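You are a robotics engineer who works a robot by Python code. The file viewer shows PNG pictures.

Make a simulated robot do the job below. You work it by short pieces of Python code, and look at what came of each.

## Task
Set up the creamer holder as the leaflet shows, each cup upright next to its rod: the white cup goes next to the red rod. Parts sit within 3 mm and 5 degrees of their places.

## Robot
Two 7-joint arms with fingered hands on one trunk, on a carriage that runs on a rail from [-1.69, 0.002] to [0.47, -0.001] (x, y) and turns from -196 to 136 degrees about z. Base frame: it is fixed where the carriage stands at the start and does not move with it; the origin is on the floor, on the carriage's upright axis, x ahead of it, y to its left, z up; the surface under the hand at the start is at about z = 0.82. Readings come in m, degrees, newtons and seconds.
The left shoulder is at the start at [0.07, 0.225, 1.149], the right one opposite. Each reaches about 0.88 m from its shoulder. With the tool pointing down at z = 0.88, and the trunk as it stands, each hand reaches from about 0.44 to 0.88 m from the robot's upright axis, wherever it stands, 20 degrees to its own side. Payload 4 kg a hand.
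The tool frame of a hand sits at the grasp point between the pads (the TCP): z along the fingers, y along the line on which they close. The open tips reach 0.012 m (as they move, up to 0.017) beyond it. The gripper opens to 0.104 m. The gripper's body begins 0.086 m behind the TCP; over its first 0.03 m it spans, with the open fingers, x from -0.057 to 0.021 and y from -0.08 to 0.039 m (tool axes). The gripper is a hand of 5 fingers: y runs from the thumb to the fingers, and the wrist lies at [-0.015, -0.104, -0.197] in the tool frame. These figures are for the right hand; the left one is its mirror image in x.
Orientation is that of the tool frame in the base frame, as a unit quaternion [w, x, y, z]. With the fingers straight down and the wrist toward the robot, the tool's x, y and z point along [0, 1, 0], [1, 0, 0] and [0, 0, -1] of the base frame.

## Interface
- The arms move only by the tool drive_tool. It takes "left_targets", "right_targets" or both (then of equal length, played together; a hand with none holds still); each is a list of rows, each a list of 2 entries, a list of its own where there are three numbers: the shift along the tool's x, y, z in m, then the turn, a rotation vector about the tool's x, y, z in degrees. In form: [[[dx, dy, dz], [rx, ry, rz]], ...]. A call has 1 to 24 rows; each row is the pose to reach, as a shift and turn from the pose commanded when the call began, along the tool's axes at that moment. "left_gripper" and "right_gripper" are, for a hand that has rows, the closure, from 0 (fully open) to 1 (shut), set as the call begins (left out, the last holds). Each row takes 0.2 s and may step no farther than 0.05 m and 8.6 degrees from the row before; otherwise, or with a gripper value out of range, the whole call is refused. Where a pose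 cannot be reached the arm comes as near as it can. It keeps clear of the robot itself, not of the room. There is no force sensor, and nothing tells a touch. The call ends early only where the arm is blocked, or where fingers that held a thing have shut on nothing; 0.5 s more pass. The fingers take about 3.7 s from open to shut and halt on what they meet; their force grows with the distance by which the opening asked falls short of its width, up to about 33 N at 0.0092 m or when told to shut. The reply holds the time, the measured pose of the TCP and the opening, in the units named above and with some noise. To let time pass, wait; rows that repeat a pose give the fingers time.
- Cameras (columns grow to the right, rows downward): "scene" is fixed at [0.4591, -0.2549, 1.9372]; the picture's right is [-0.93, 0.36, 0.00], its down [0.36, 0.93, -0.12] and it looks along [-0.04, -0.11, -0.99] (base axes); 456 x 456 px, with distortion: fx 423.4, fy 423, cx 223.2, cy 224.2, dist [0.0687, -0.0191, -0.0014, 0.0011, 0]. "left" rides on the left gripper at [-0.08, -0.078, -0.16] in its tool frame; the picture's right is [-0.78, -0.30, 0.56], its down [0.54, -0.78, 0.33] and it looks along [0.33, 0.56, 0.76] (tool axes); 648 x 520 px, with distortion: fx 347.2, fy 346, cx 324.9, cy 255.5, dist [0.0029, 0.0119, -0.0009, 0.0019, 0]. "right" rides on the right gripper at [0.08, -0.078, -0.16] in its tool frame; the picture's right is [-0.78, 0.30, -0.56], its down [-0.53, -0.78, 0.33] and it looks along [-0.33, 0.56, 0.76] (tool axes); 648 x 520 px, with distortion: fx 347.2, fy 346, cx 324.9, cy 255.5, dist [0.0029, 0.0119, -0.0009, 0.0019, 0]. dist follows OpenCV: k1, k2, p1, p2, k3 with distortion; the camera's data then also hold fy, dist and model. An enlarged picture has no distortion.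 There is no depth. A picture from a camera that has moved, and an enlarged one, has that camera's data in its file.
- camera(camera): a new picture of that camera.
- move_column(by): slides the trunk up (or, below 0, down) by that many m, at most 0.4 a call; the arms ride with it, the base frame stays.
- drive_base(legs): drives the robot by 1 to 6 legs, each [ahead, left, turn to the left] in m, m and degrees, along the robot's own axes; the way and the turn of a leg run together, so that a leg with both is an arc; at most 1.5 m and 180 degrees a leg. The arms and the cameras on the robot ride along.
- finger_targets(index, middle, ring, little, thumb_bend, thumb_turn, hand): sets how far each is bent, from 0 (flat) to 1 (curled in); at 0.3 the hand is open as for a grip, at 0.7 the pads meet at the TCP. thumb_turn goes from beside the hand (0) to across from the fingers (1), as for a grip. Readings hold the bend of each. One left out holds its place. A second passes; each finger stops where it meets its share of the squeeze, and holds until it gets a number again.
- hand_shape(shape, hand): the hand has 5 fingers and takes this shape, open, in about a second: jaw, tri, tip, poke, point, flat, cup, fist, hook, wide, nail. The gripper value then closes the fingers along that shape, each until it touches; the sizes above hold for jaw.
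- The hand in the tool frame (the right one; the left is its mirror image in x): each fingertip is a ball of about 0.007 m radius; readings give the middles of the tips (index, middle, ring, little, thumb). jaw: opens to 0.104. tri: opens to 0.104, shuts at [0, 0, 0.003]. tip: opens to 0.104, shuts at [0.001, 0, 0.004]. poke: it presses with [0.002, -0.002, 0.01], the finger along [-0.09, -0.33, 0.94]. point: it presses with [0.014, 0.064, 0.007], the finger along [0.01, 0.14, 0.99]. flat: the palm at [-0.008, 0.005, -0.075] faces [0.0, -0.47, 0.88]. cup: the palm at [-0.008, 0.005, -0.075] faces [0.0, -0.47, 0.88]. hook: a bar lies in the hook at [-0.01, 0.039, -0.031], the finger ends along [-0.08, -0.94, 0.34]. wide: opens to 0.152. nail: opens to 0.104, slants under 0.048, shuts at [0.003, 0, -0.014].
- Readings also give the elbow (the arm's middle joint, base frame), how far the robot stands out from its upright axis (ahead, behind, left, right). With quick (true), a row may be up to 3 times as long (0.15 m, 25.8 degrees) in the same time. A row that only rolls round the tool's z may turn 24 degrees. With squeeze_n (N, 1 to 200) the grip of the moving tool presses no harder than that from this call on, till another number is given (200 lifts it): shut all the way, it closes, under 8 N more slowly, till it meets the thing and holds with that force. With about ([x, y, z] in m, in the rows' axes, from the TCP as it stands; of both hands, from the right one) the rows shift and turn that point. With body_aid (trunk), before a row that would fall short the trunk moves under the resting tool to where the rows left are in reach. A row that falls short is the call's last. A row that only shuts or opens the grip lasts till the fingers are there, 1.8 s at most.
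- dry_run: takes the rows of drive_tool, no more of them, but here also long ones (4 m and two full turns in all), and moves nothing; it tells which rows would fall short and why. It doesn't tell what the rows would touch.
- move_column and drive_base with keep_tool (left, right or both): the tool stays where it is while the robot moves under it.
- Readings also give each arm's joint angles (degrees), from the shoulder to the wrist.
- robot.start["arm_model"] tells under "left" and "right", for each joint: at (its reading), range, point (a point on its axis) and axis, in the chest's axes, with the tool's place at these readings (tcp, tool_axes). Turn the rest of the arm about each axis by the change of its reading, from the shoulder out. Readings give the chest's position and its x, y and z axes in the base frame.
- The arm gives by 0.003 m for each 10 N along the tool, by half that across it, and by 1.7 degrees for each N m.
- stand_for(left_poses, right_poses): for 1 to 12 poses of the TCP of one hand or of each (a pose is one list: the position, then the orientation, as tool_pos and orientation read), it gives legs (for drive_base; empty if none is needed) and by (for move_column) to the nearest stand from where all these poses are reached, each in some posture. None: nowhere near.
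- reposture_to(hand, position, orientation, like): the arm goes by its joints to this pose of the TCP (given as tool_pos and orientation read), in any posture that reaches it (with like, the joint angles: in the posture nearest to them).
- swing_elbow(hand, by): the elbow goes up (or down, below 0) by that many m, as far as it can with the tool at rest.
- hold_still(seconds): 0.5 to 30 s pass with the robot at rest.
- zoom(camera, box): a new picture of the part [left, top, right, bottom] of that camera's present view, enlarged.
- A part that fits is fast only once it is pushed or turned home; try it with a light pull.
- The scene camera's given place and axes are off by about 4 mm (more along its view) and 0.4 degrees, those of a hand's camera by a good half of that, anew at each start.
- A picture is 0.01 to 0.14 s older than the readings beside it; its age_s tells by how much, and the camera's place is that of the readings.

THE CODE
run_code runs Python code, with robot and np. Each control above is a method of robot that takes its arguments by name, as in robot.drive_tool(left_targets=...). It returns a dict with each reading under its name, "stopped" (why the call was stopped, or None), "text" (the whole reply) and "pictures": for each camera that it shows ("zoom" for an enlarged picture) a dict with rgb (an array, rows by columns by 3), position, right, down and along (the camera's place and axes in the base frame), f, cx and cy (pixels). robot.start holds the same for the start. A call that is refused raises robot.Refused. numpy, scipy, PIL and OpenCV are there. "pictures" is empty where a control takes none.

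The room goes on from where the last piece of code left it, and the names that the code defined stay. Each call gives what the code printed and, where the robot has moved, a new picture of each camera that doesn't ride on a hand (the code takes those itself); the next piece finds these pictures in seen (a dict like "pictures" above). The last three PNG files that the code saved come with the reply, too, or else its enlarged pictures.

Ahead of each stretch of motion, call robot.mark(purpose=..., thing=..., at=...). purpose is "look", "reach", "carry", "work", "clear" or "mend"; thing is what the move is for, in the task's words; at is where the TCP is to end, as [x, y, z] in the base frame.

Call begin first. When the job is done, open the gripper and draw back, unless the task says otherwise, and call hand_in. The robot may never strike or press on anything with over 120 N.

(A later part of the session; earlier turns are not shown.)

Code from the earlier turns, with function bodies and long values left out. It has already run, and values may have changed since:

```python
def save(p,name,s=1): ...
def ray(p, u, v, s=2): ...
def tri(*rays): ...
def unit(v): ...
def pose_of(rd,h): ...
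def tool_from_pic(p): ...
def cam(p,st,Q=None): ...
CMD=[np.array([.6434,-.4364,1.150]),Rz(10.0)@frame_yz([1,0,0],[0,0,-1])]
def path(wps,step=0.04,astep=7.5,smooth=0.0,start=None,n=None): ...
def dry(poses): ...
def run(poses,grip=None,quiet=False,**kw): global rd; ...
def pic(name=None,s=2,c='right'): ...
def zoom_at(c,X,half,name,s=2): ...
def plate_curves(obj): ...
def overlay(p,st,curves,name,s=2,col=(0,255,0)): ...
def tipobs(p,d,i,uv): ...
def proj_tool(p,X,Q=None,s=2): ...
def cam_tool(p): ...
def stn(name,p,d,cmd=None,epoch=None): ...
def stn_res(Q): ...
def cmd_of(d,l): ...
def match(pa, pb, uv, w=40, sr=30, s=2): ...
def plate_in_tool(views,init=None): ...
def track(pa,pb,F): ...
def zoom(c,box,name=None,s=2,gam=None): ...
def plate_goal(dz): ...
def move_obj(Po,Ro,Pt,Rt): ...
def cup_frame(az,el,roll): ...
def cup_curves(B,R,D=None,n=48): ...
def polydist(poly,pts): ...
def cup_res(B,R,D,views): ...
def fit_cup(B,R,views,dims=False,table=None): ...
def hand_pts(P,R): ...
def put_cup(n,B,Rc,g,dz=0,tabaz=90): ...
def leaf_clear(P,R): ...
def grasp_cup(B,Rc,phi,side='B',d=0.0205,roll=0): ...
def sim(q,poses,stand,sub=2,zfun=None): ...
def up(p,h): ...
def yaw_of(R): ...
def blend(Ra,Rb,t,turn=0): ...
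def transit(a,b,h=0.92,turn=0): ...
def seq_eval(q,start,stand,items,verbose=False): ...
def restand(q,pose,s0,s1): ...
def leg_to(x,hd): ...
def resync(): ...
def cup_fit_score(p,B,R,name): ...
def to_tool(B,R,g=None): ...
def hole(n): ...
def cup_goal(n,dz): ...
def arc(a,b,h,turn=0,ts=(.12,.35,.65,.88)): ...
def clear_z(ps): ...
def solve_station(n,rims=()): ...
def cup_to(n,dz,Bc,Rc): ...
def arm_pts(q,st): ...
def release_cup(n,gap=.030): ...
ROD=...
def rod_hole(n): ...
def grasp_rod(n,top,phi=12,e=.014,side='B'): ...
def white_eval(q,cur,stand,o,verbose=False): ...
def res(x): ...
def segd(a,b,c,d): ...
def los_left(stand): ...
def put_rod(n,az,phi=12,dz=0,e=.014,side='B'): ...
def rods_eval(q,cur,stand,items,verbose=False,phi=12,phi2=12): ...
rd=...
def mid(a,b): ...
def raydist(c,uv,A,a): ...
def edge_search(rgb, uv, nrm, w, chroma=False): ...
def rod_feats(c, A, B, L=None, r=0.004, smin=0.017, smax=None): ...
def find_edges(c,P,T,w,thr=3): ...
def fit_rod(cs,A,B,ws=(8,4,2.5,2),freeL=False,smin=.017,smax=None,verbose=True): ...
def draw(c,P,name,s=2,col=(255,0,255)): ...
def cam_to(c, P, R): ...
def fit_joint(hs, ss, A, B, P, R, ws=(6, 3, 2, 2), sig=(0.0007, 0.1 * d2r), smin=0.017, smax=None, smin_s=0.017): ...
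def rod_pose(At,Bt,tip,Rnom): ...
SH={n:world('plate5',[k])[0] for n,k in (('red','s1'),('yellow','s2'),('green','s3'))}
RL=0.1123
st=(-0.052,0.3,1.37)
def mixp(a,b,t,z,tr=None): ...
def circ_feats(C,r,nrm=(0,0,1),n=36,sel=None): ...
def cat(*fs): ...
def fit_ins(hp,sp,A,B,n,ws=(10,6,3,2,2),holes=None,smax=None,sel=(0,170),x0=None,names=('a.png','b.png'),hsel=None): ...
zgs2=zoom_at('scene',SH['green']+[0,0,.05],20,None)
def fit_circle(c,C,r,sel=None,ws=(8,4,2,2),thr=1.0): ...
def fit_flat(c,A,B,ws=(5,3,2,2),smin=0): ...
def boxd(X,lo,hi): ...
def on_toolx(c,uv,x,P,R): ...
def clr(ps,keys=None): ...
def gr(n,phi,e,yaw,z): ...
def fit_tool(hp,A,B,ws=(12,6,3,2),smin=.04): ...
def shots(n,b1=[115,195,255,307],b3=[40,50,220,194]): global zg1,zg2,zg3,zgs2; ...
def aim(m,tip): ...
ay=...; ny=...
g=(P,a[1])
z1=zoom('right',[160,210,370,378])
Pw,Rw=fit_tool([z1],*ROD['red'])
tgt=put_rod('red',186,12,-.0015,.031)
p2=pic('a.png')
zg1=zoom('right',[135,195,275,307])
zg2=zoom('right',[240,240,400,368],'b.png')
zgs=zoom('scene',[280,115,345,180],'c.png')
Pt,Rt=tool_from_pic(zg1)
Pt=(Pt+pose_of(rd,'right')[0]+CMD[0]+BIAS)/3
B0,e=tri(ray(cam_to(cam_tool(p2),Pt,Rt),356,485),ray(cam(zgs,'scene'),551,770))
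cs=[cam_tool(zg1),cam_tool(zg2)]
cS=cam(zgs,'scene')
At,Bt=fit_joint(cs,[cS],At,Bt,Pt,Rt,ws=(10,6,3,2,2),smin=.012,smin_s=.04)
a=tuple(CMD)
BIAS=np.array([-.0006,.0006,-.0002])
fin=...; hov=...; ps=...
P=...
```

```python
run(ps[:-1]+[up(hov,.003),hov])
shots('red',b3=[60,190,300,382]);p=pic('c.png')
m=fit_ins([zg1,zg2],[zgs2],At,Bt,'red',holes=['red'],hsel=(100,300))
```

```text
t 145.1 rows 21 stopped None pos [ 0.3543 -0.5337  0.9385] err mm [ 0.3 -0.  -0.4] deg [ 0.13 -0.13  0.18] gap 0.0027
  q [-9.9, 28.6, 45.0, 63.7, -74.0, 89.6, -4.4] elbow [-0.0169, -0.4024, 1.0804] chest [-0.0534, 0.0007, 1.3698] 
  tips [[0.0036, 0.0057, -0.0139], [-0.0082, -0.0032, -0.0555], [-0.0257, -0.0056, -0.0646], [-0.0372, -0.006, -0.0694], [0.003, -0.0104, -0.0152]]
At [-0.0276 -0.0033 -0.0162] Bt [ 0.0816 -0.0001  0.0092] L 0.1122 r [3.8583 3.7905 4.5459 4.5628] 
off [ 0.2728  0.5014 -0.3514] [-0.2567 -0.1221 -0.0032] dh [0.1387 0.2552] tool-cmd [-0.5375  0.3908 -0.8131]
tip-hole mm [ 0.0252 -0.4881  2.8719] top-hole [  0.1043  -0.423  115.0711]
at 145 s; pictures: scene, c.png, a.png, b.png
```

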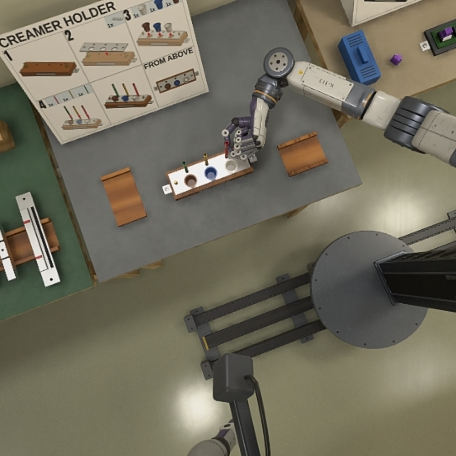

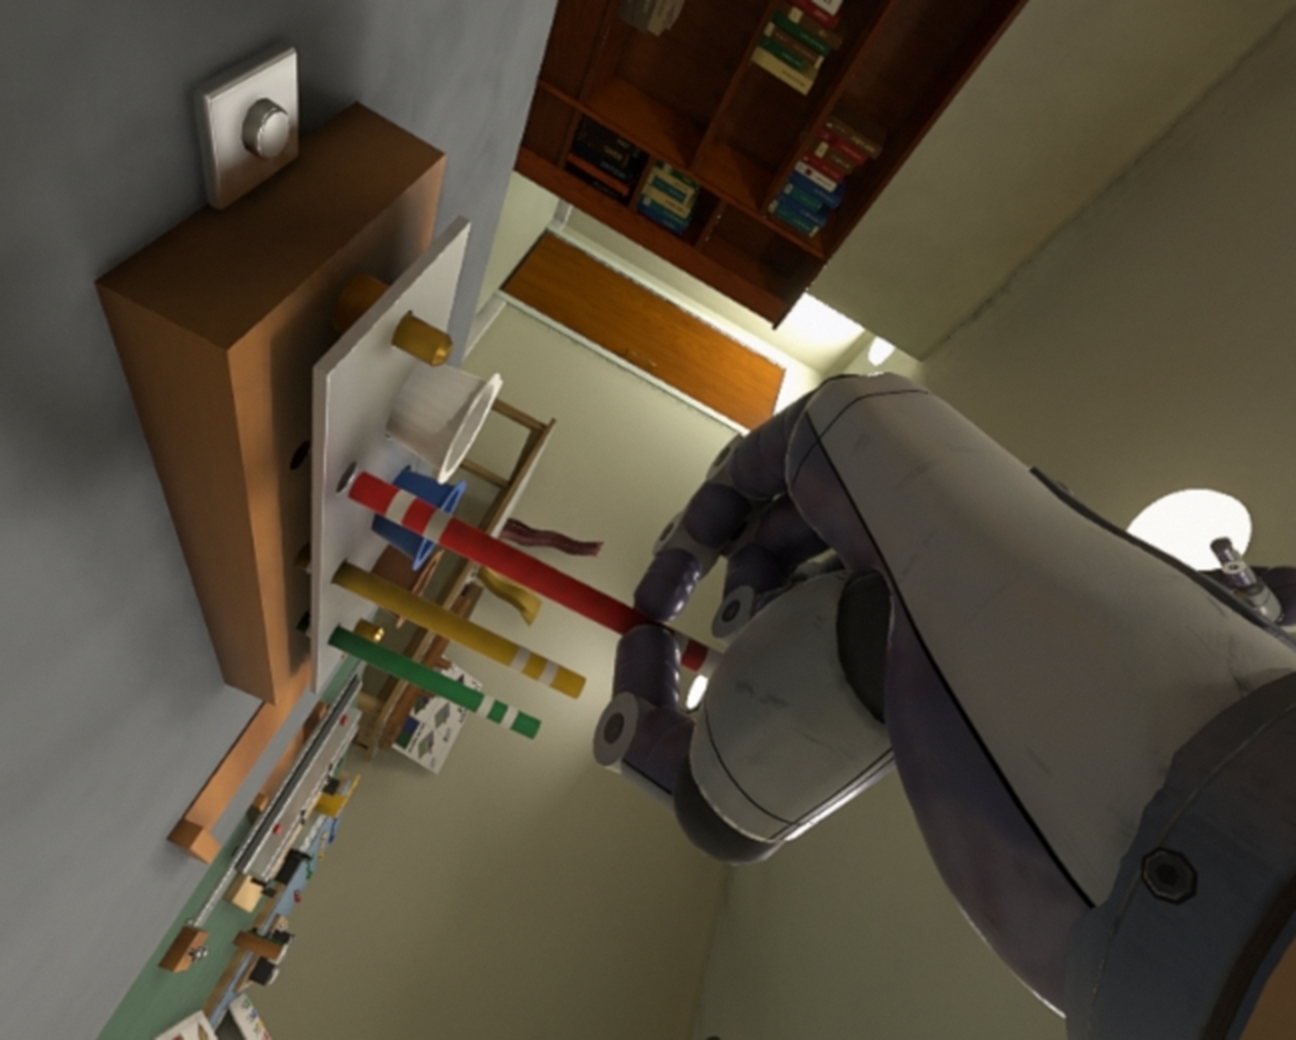

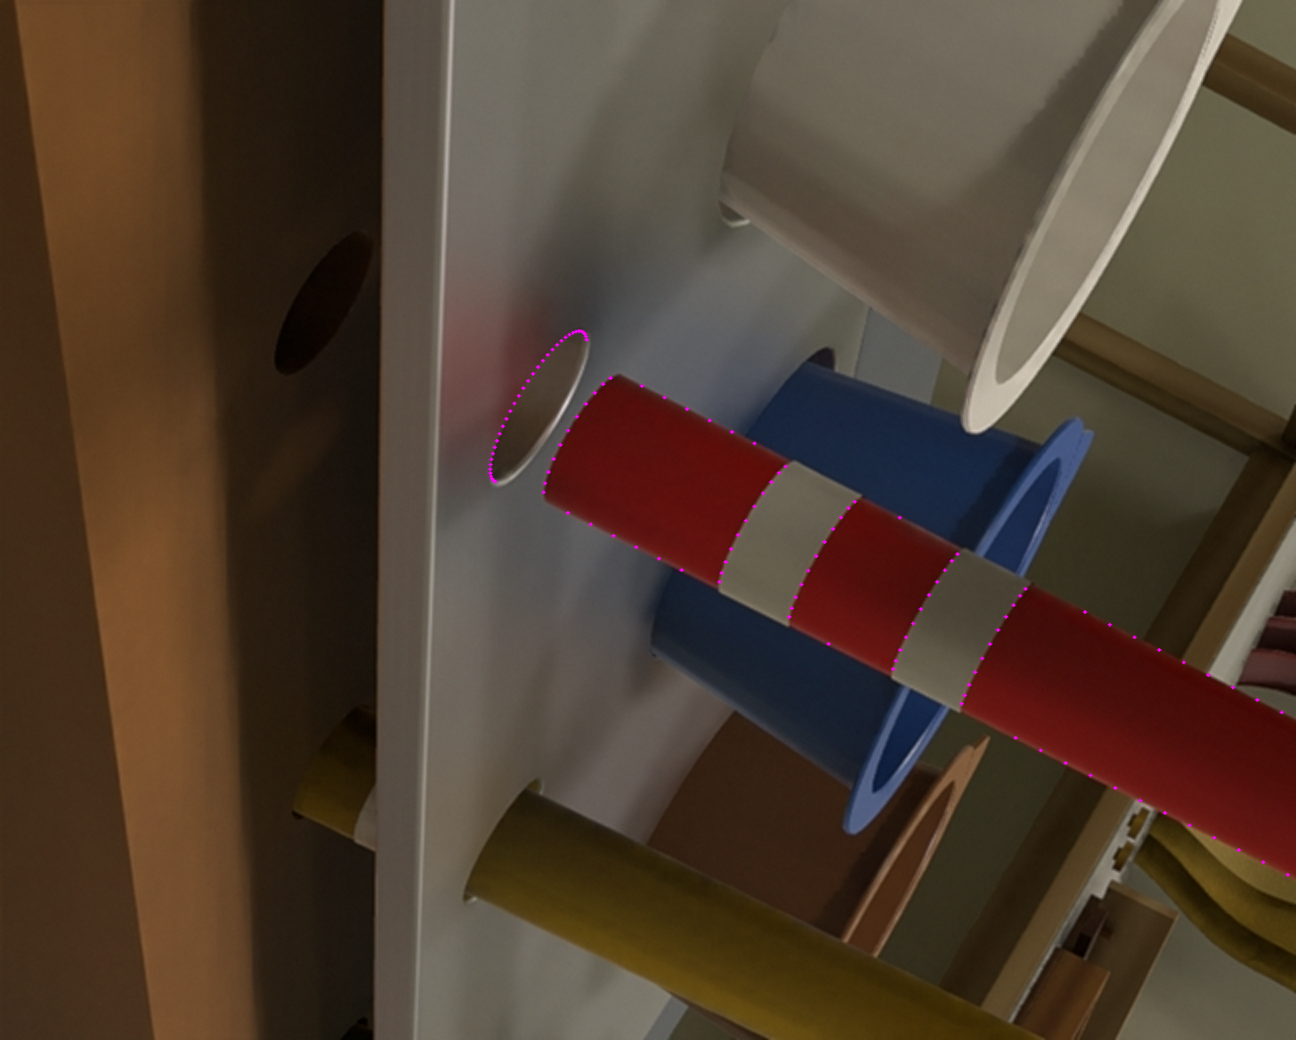

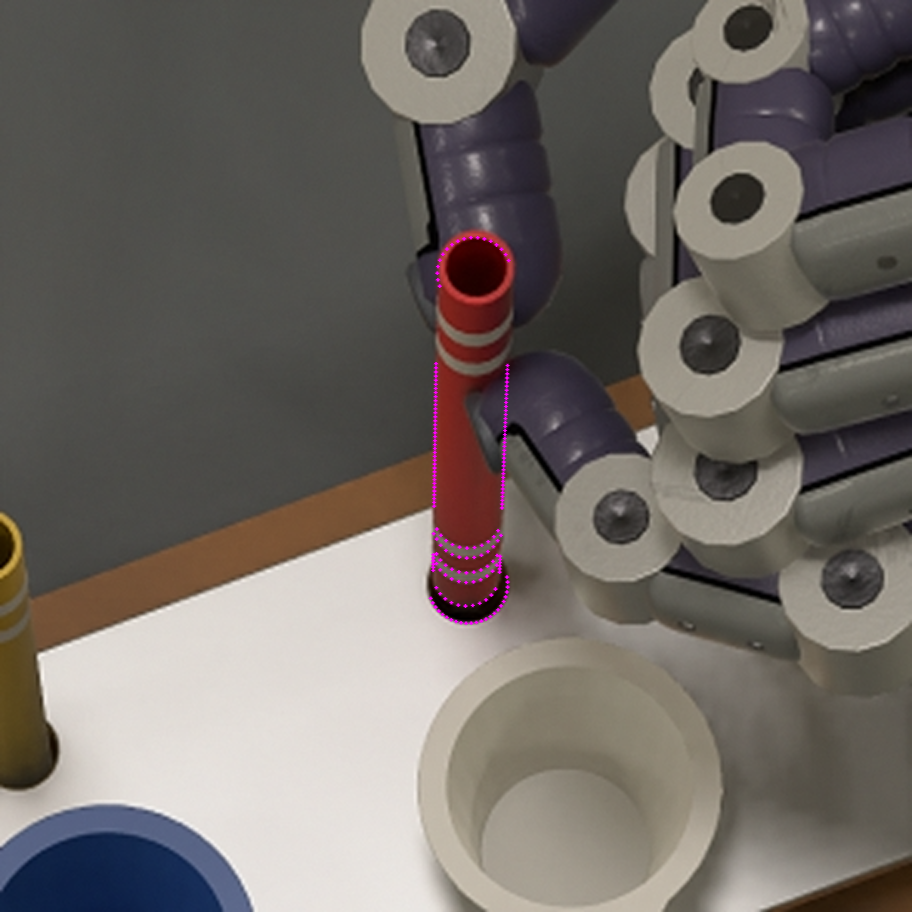

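```python
a=tuple(CMD);c=np.array([0,.0003,0])
run([(a[0]+c*k+[0,0,-d],a[1]) for k,d in ((1,.0015),(1,.003),(1,.0048),(1,.008),(1,.0115),(1,.0138))])
shots('red',b3=[60,190,300,382]);save(np.clip((zg1['rgb']/255.)**.6*290,0,255),'c.png',2)
m=fit_ins([zg1,zg2],[zgs2],m['At'],m['Bt'],'red',holes=['red'],hsel=(100,300),smax=.099,ws=(8,5,3,2,2))
```

```text
t 146.7 rows 6 stopped None pos [ 0.3534 -0.5331  0.9258] err mm [-0.6  0.3  0.7] deg [ 0.13 -0.13  0.18] gap 0.0031
  q [-9.1, 28.7, 44.2, 61.0, -74.2, 89.7, -6.7] elbow [-0.0111, -0.3984, 1.0768] chest [-0.0536, 0.0009, 1.3699] 
  tips [[0.0036, 0.0057, -0.0139], [-0.0087, -0.0028, -0.0566], [-0.0257, -0.0056, -0.0646], [-0.0372, -0.006, -0.0694], [0.001, -0.0106, -0.0159]]
At [-0.0284 -0.0026 -0.0164] Bt [ 0.081  -0.0034  0.0082] L 0.11207 r [3.8591 3.8609 4.9791 4.9023] 
off [0.0977 1.2756 0.8875] [ 0.3856  0.1625 -0.013 ] dh [0.3142 0.406 ] tool-cmd [-0.2772  1.4108  1.0642]
tip-hole mm [-0.8786 -1.8131 -8.1046] top-hole [  0.295    1.1643 103.9214]
at 147 s; pictures: scene, c.png, a.png, b.png
```

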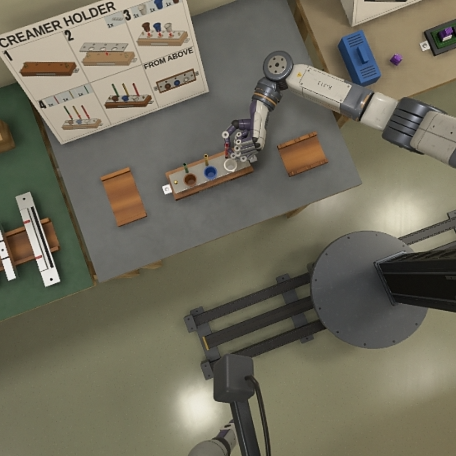

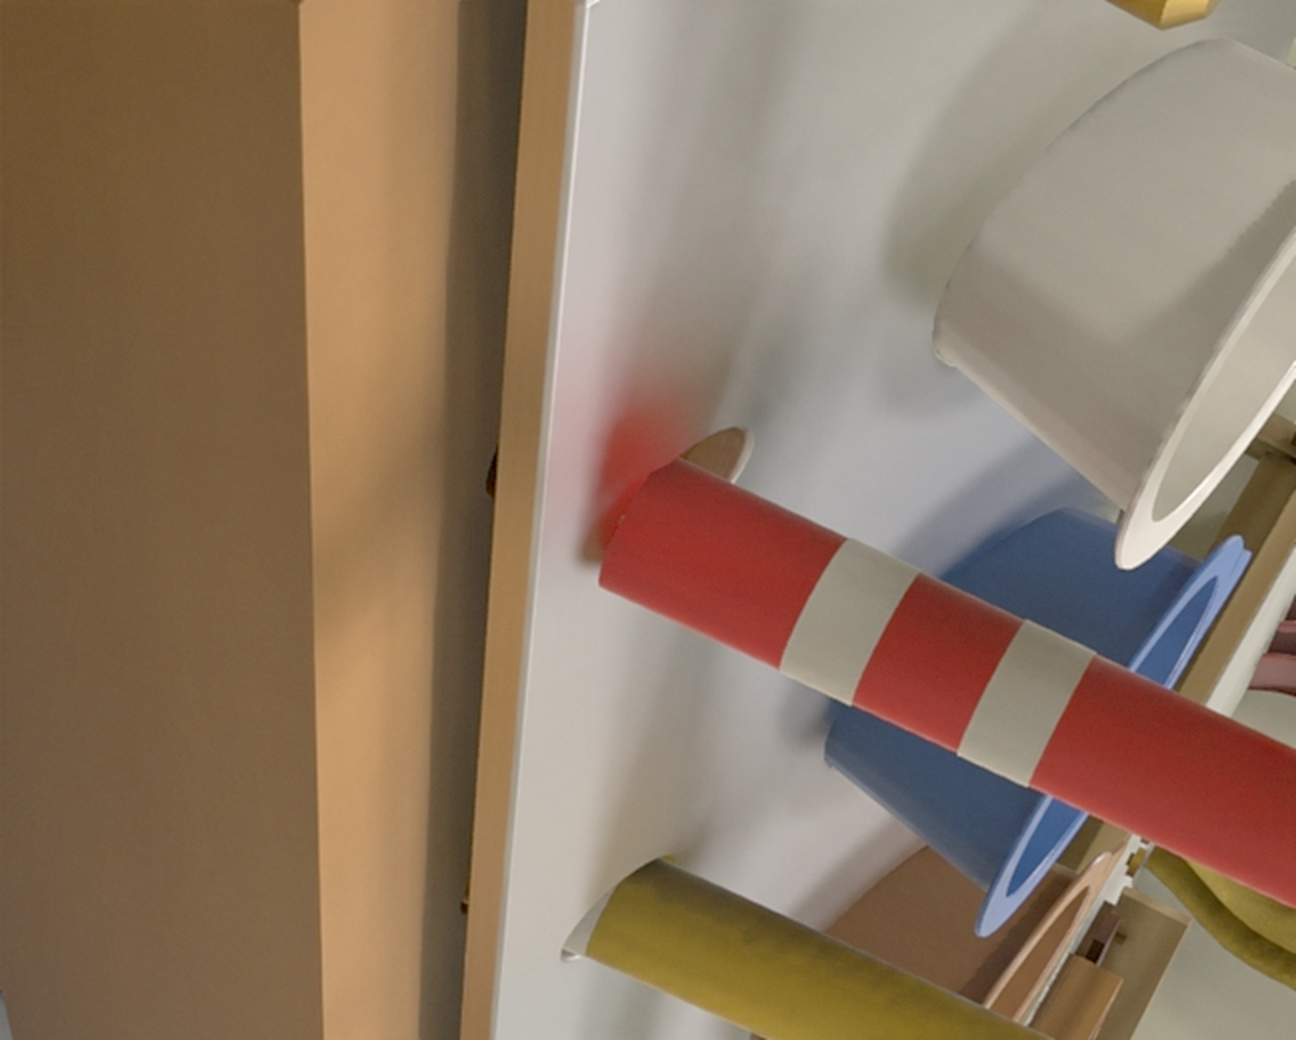

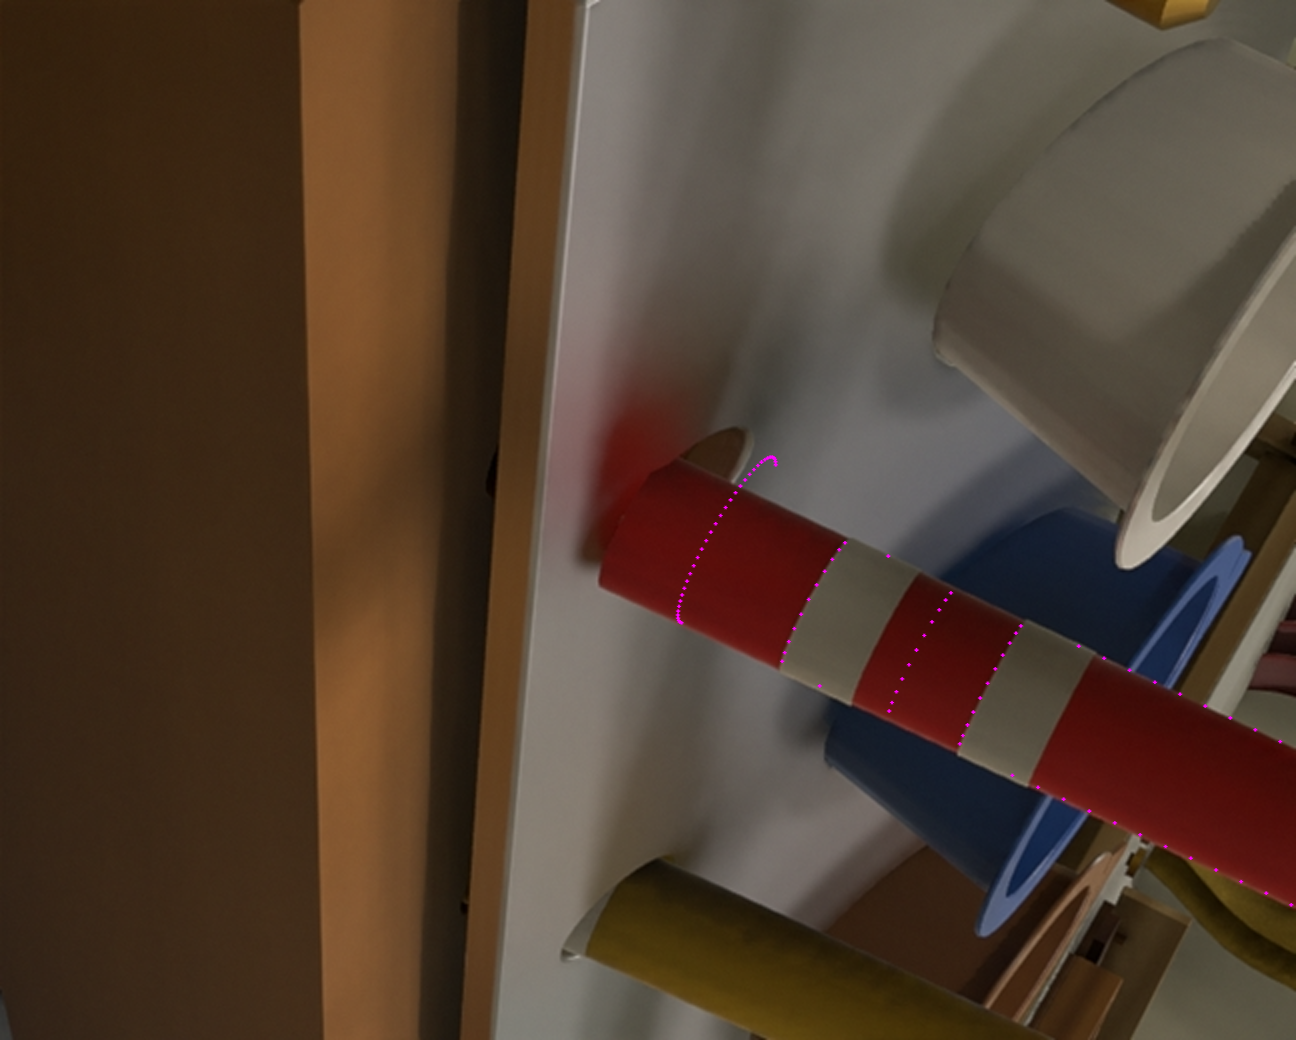

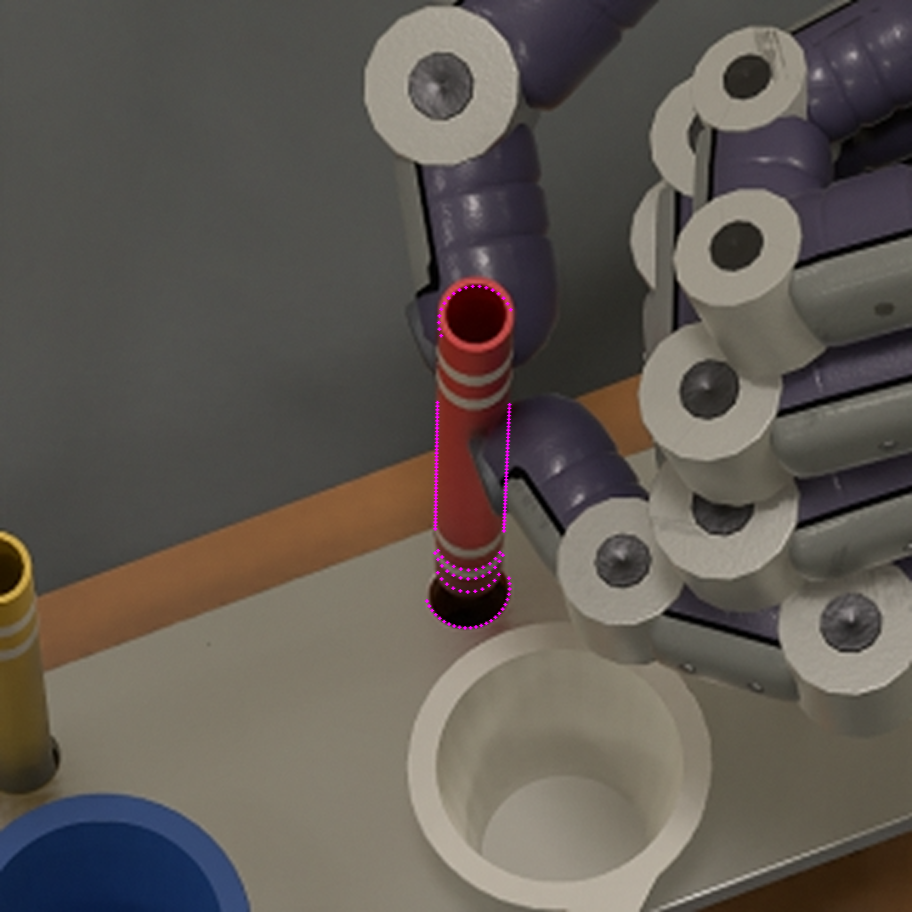

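```python
p=pic('a.png');zs=zoom('scene',[160,122,260,222],'b.png');zz=zoom('right',[70,120,370,360],'c.png',gam=.7)
```

```text
at 147 s; pictures: a.png, b.png, c.png
```

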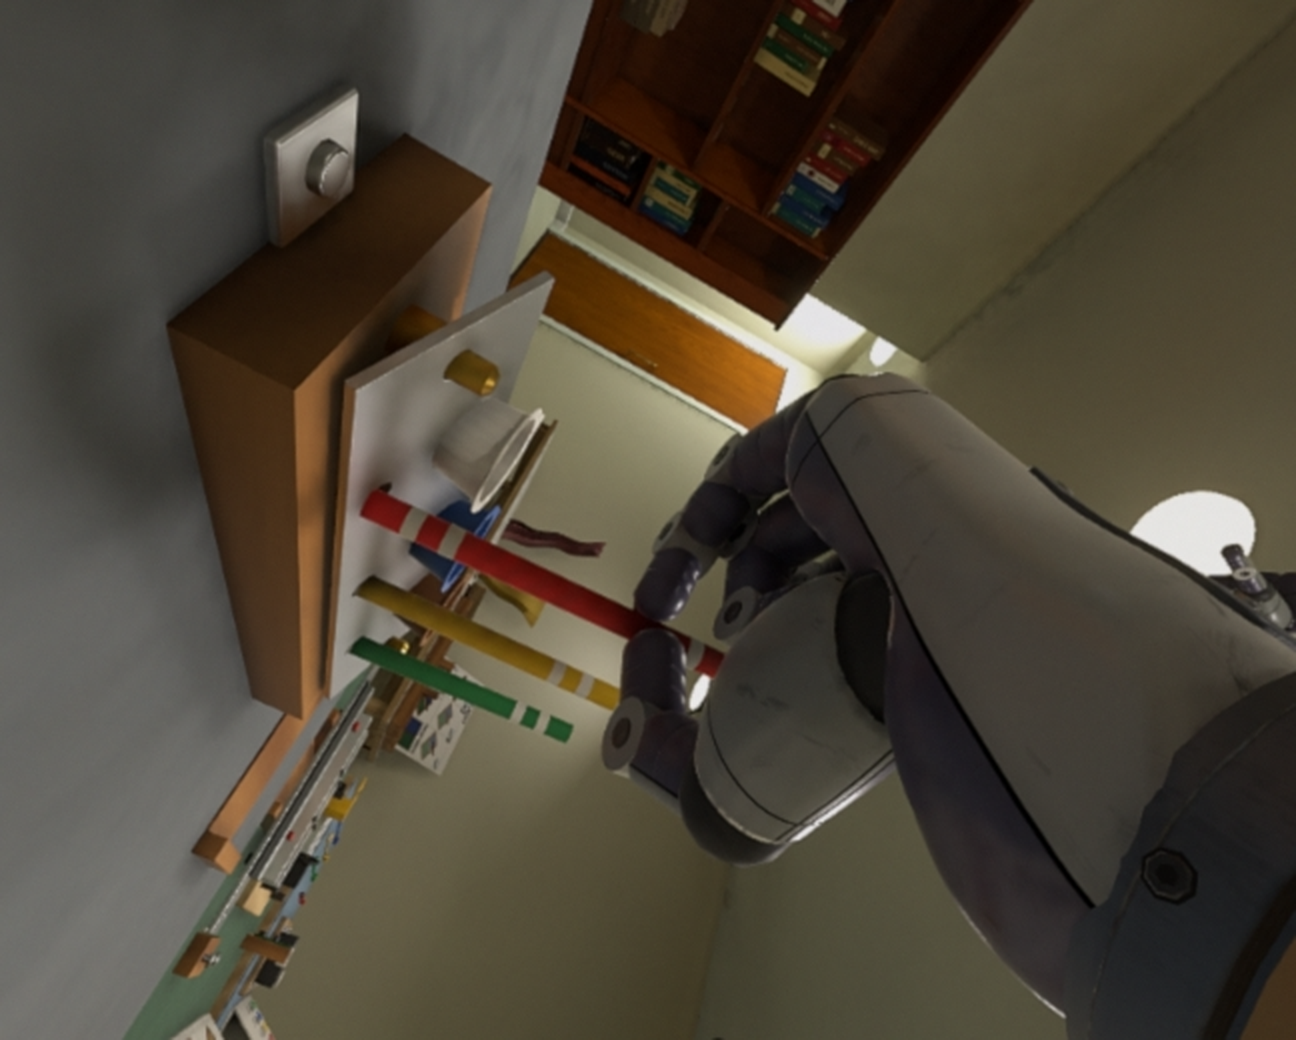

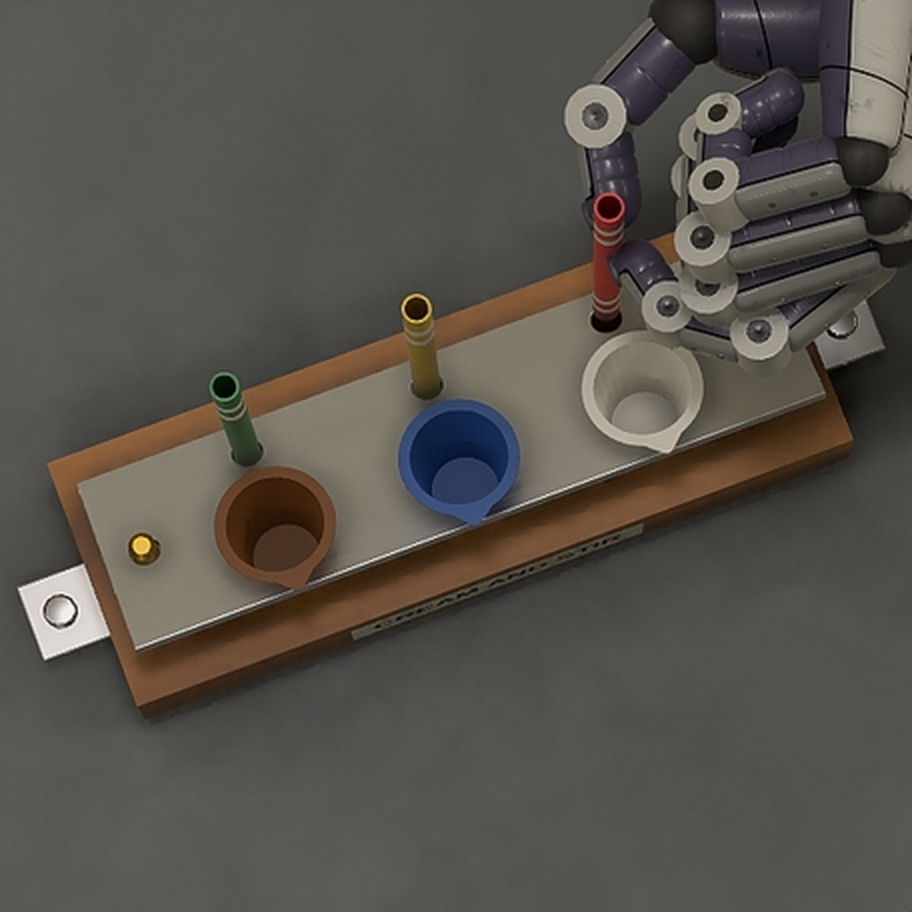

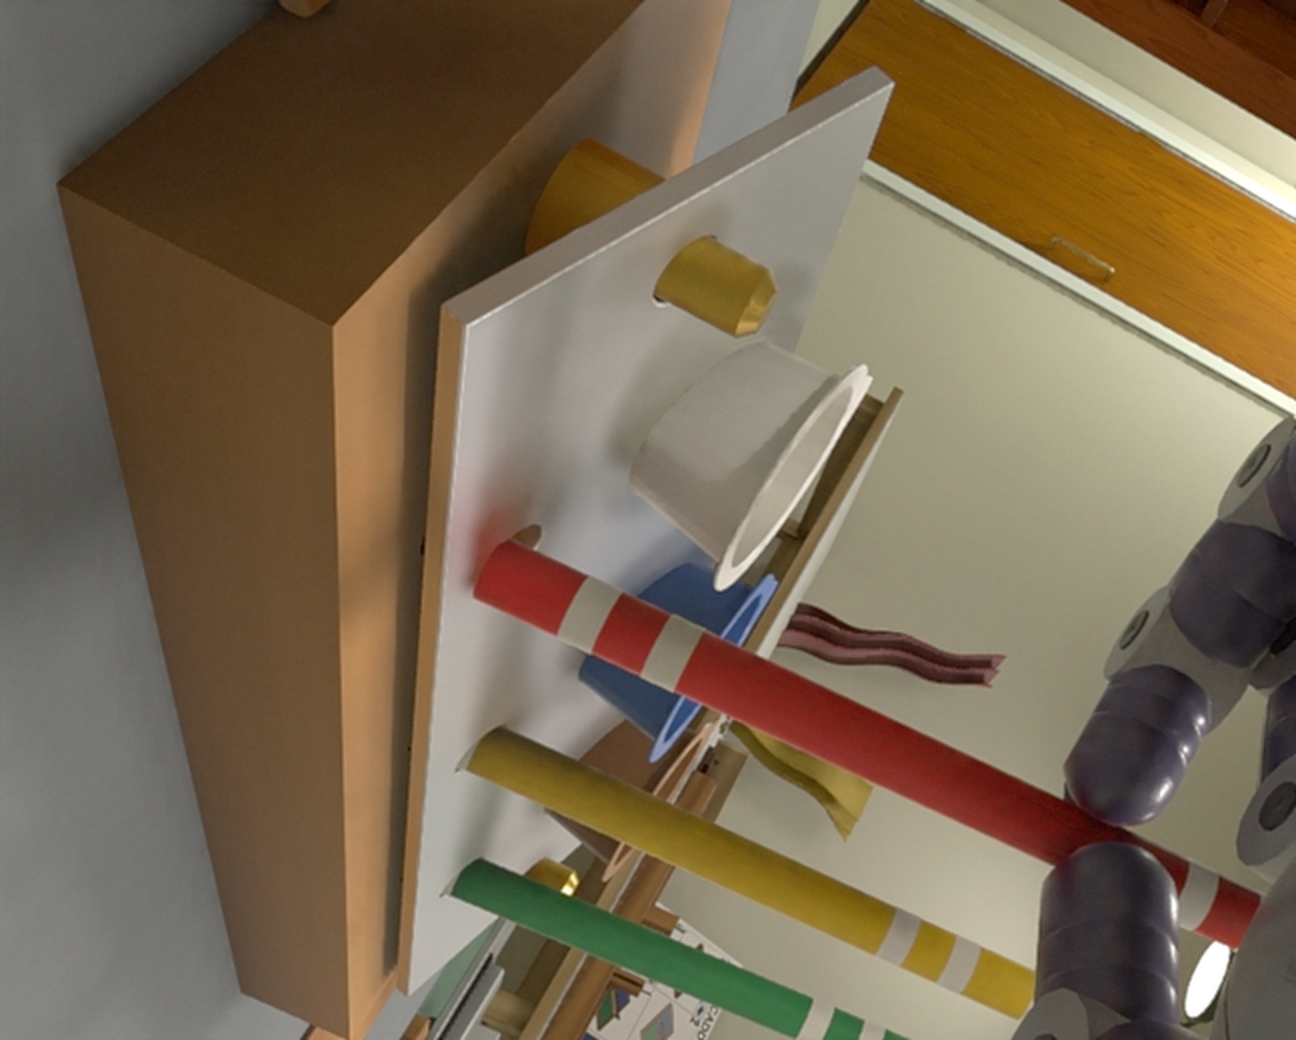

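```python
a=tuple(CMD)
robot.mark(purpose='mend',thing='red rod',at=[float(v) for v in a[0]+[0,0,.008]])
run([up(a,h) for h in (.0012,.0024,.0036,.0047,.0058,.0069,.008)])
p=pic();zs=zoom('scene',[160,122,260,222],'b.png');zz=zoom('right',[70,120,370,360],'a.png',gam=.7)
shots('red',b3=[60,190,300,382]);save(np.clip((zg1['rgb']/255.)**.6*290,0,255),'c.png',2)
```

```text
t 148.2 rows 7 stopped None pos [ 0.3525 -0.5329  0.9333] err mm [-1.5  0.5  0.2] deg [ 0.13 -0.04  0.18] gap 0.0028
  q [-9.8, 28.6, 44.5, 62.8, -73.9, 89.4, -5.3] elbow [-0.0133, -0.3981, 1.0808] chest [-0.0534, 0.0007, 1.3698] 
  tips [[0.0036, 0.0057, -0.0139], [-0.0087, -0.0028, -0.0566], [-0.0257, -0.0056, -0.0646], [-0.0372, -0.006, -0.0694], [0.0022, -0.0109, -0.0148]]
at 148 s; pictures: scene, b.png, a.png, c.png
```

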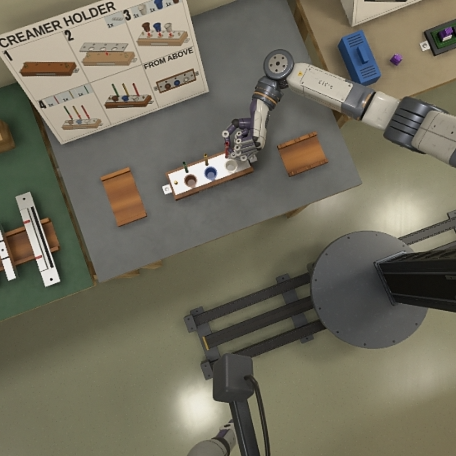

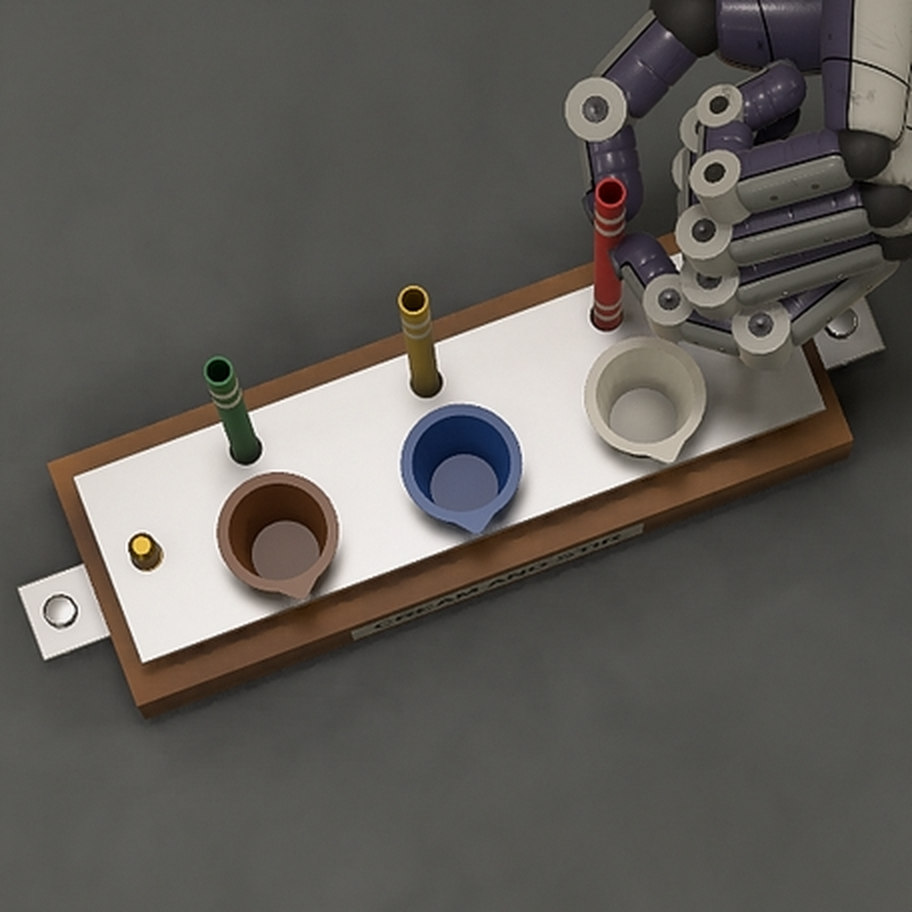

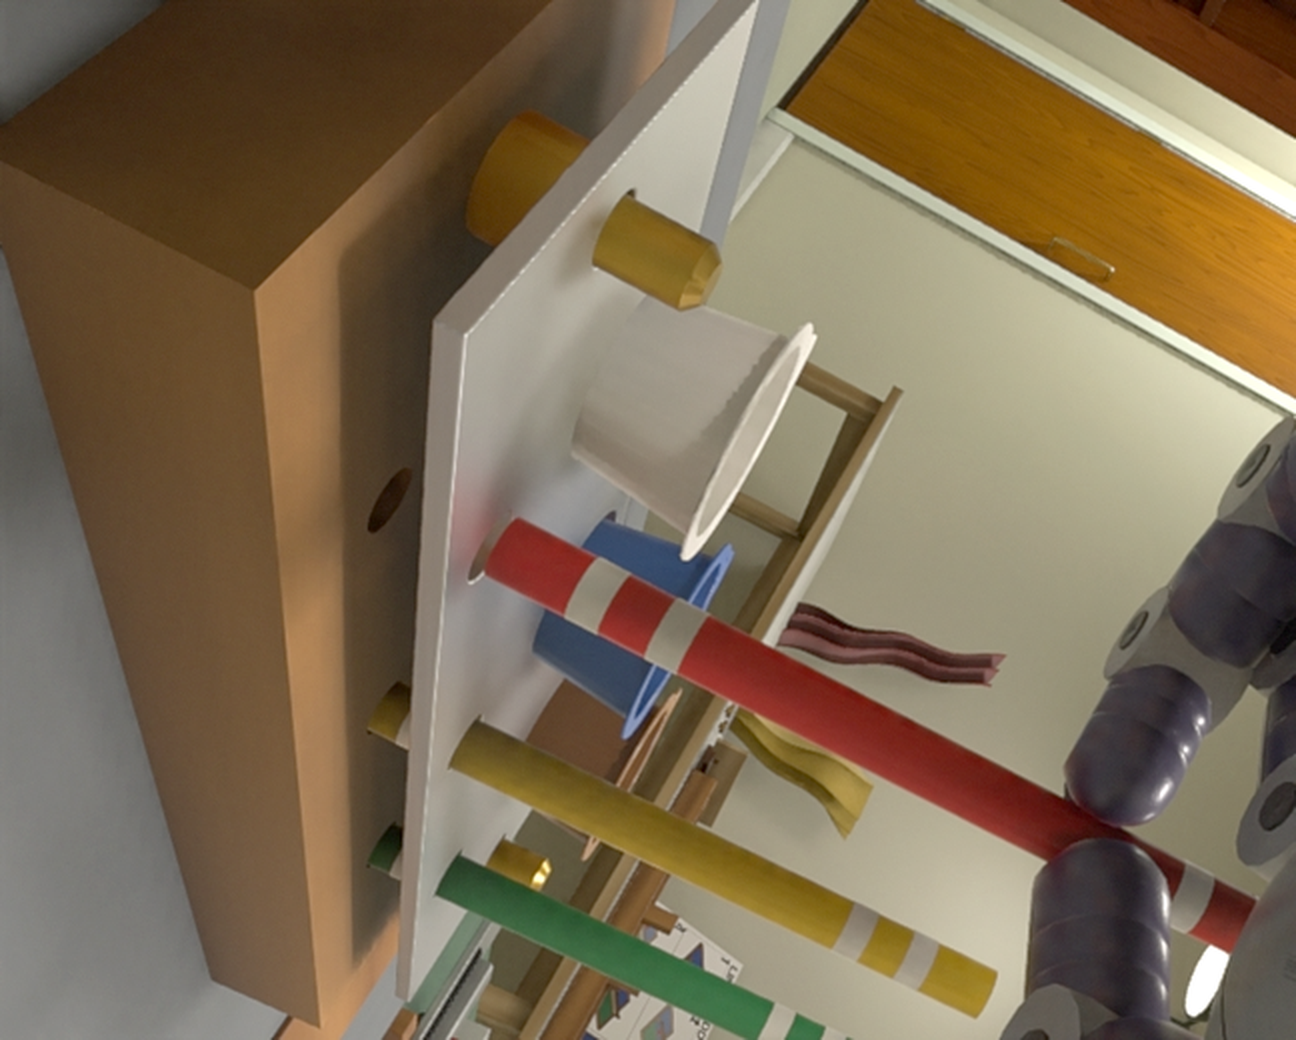

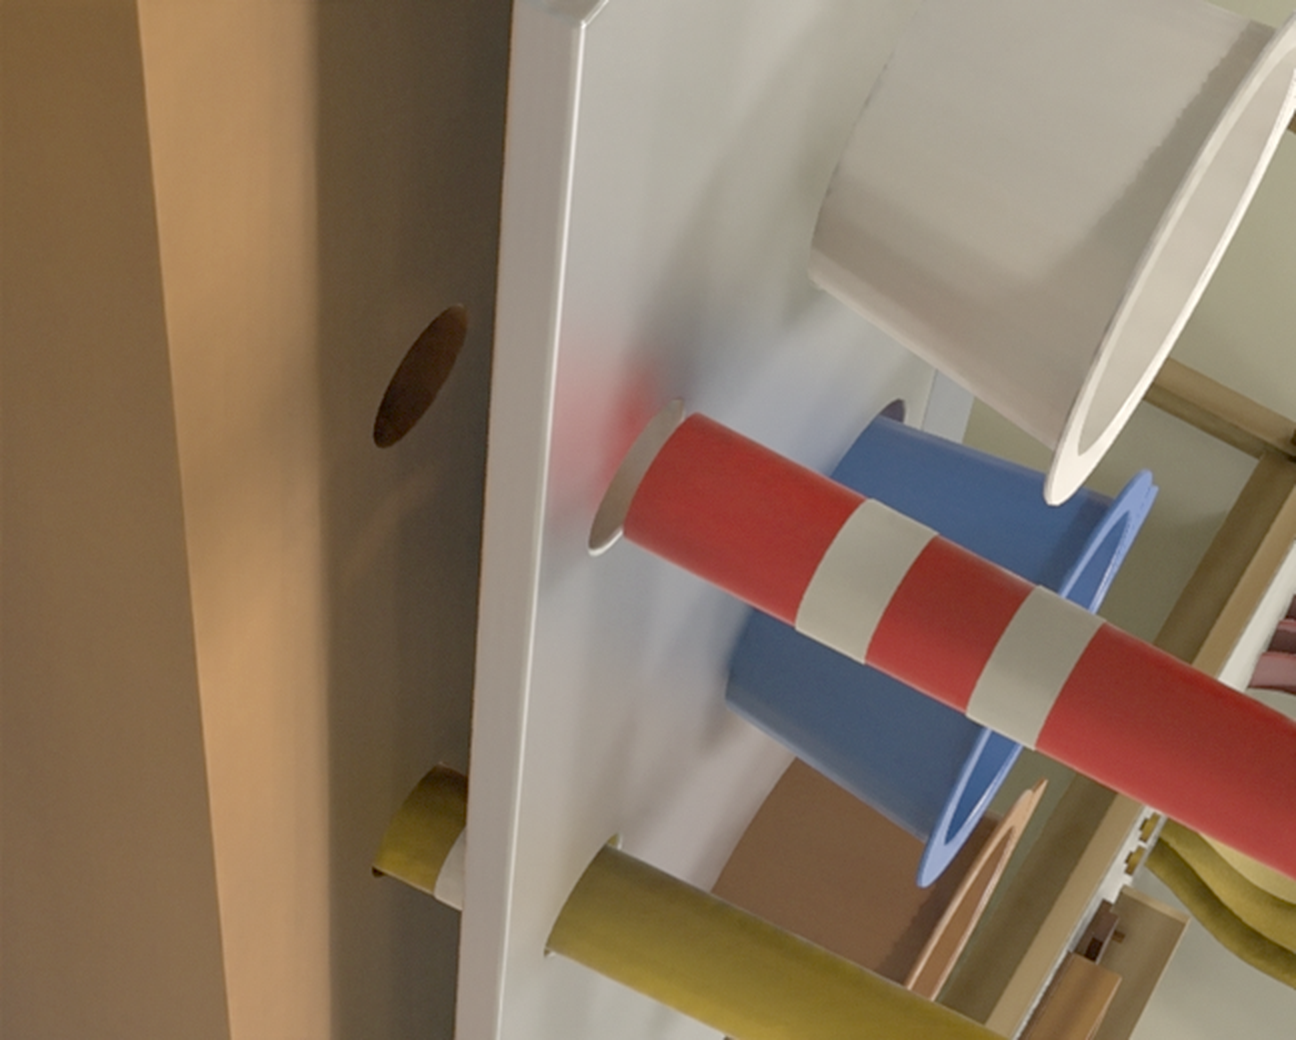

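```python
dr=unit(Bt-At)
m=fit_ins([zg1,zg2],[zgs2],At-.0048*dr,Bt-.0048*dr,'red',holes=['red'],hsel=(100,300),ws=(8,5,3,2,2))
c1=cam_to(cam_tool(zg1),m['P'],m['R'])
print('base hole',fit_circle(c1,rod_hole('red'),.0043)*1000,'H',m['H']*1000,'scene hole',fit_circle(cam(zgs2,'scene'),SH['red'],.0046,sel=(-10,190),ws=(3,2,2))*1000)
zq=zoom_at('scene',SH['red'],8,'c.png')
```

```text
At [-0.0318 -0.0039 -0.0172] Bt [0.0773 0.0001 0.0085] L 0.11221 r [3.8617 3.7951 4.5701 4.6025] 
off [ 0.5994  0.7524 -0.7365] [-0.2851 -0.1824 -0.0042] dh [0.1064 0.4431] tool-cmd [-0.7578  1.1276 -1.1528]
tip-hole mm [0.0304 0.706  1.0904] top-hole [ -0.0234  -0.05   113.2937]
base hole [ 344.7067 -535.8012    4.2536] H [ 343.9781 -535.6153  853.6988] scene hole [ 344.0031 -535.6009    4.5861]
at 148 s; pictures: a.png, b.png, c.png
```

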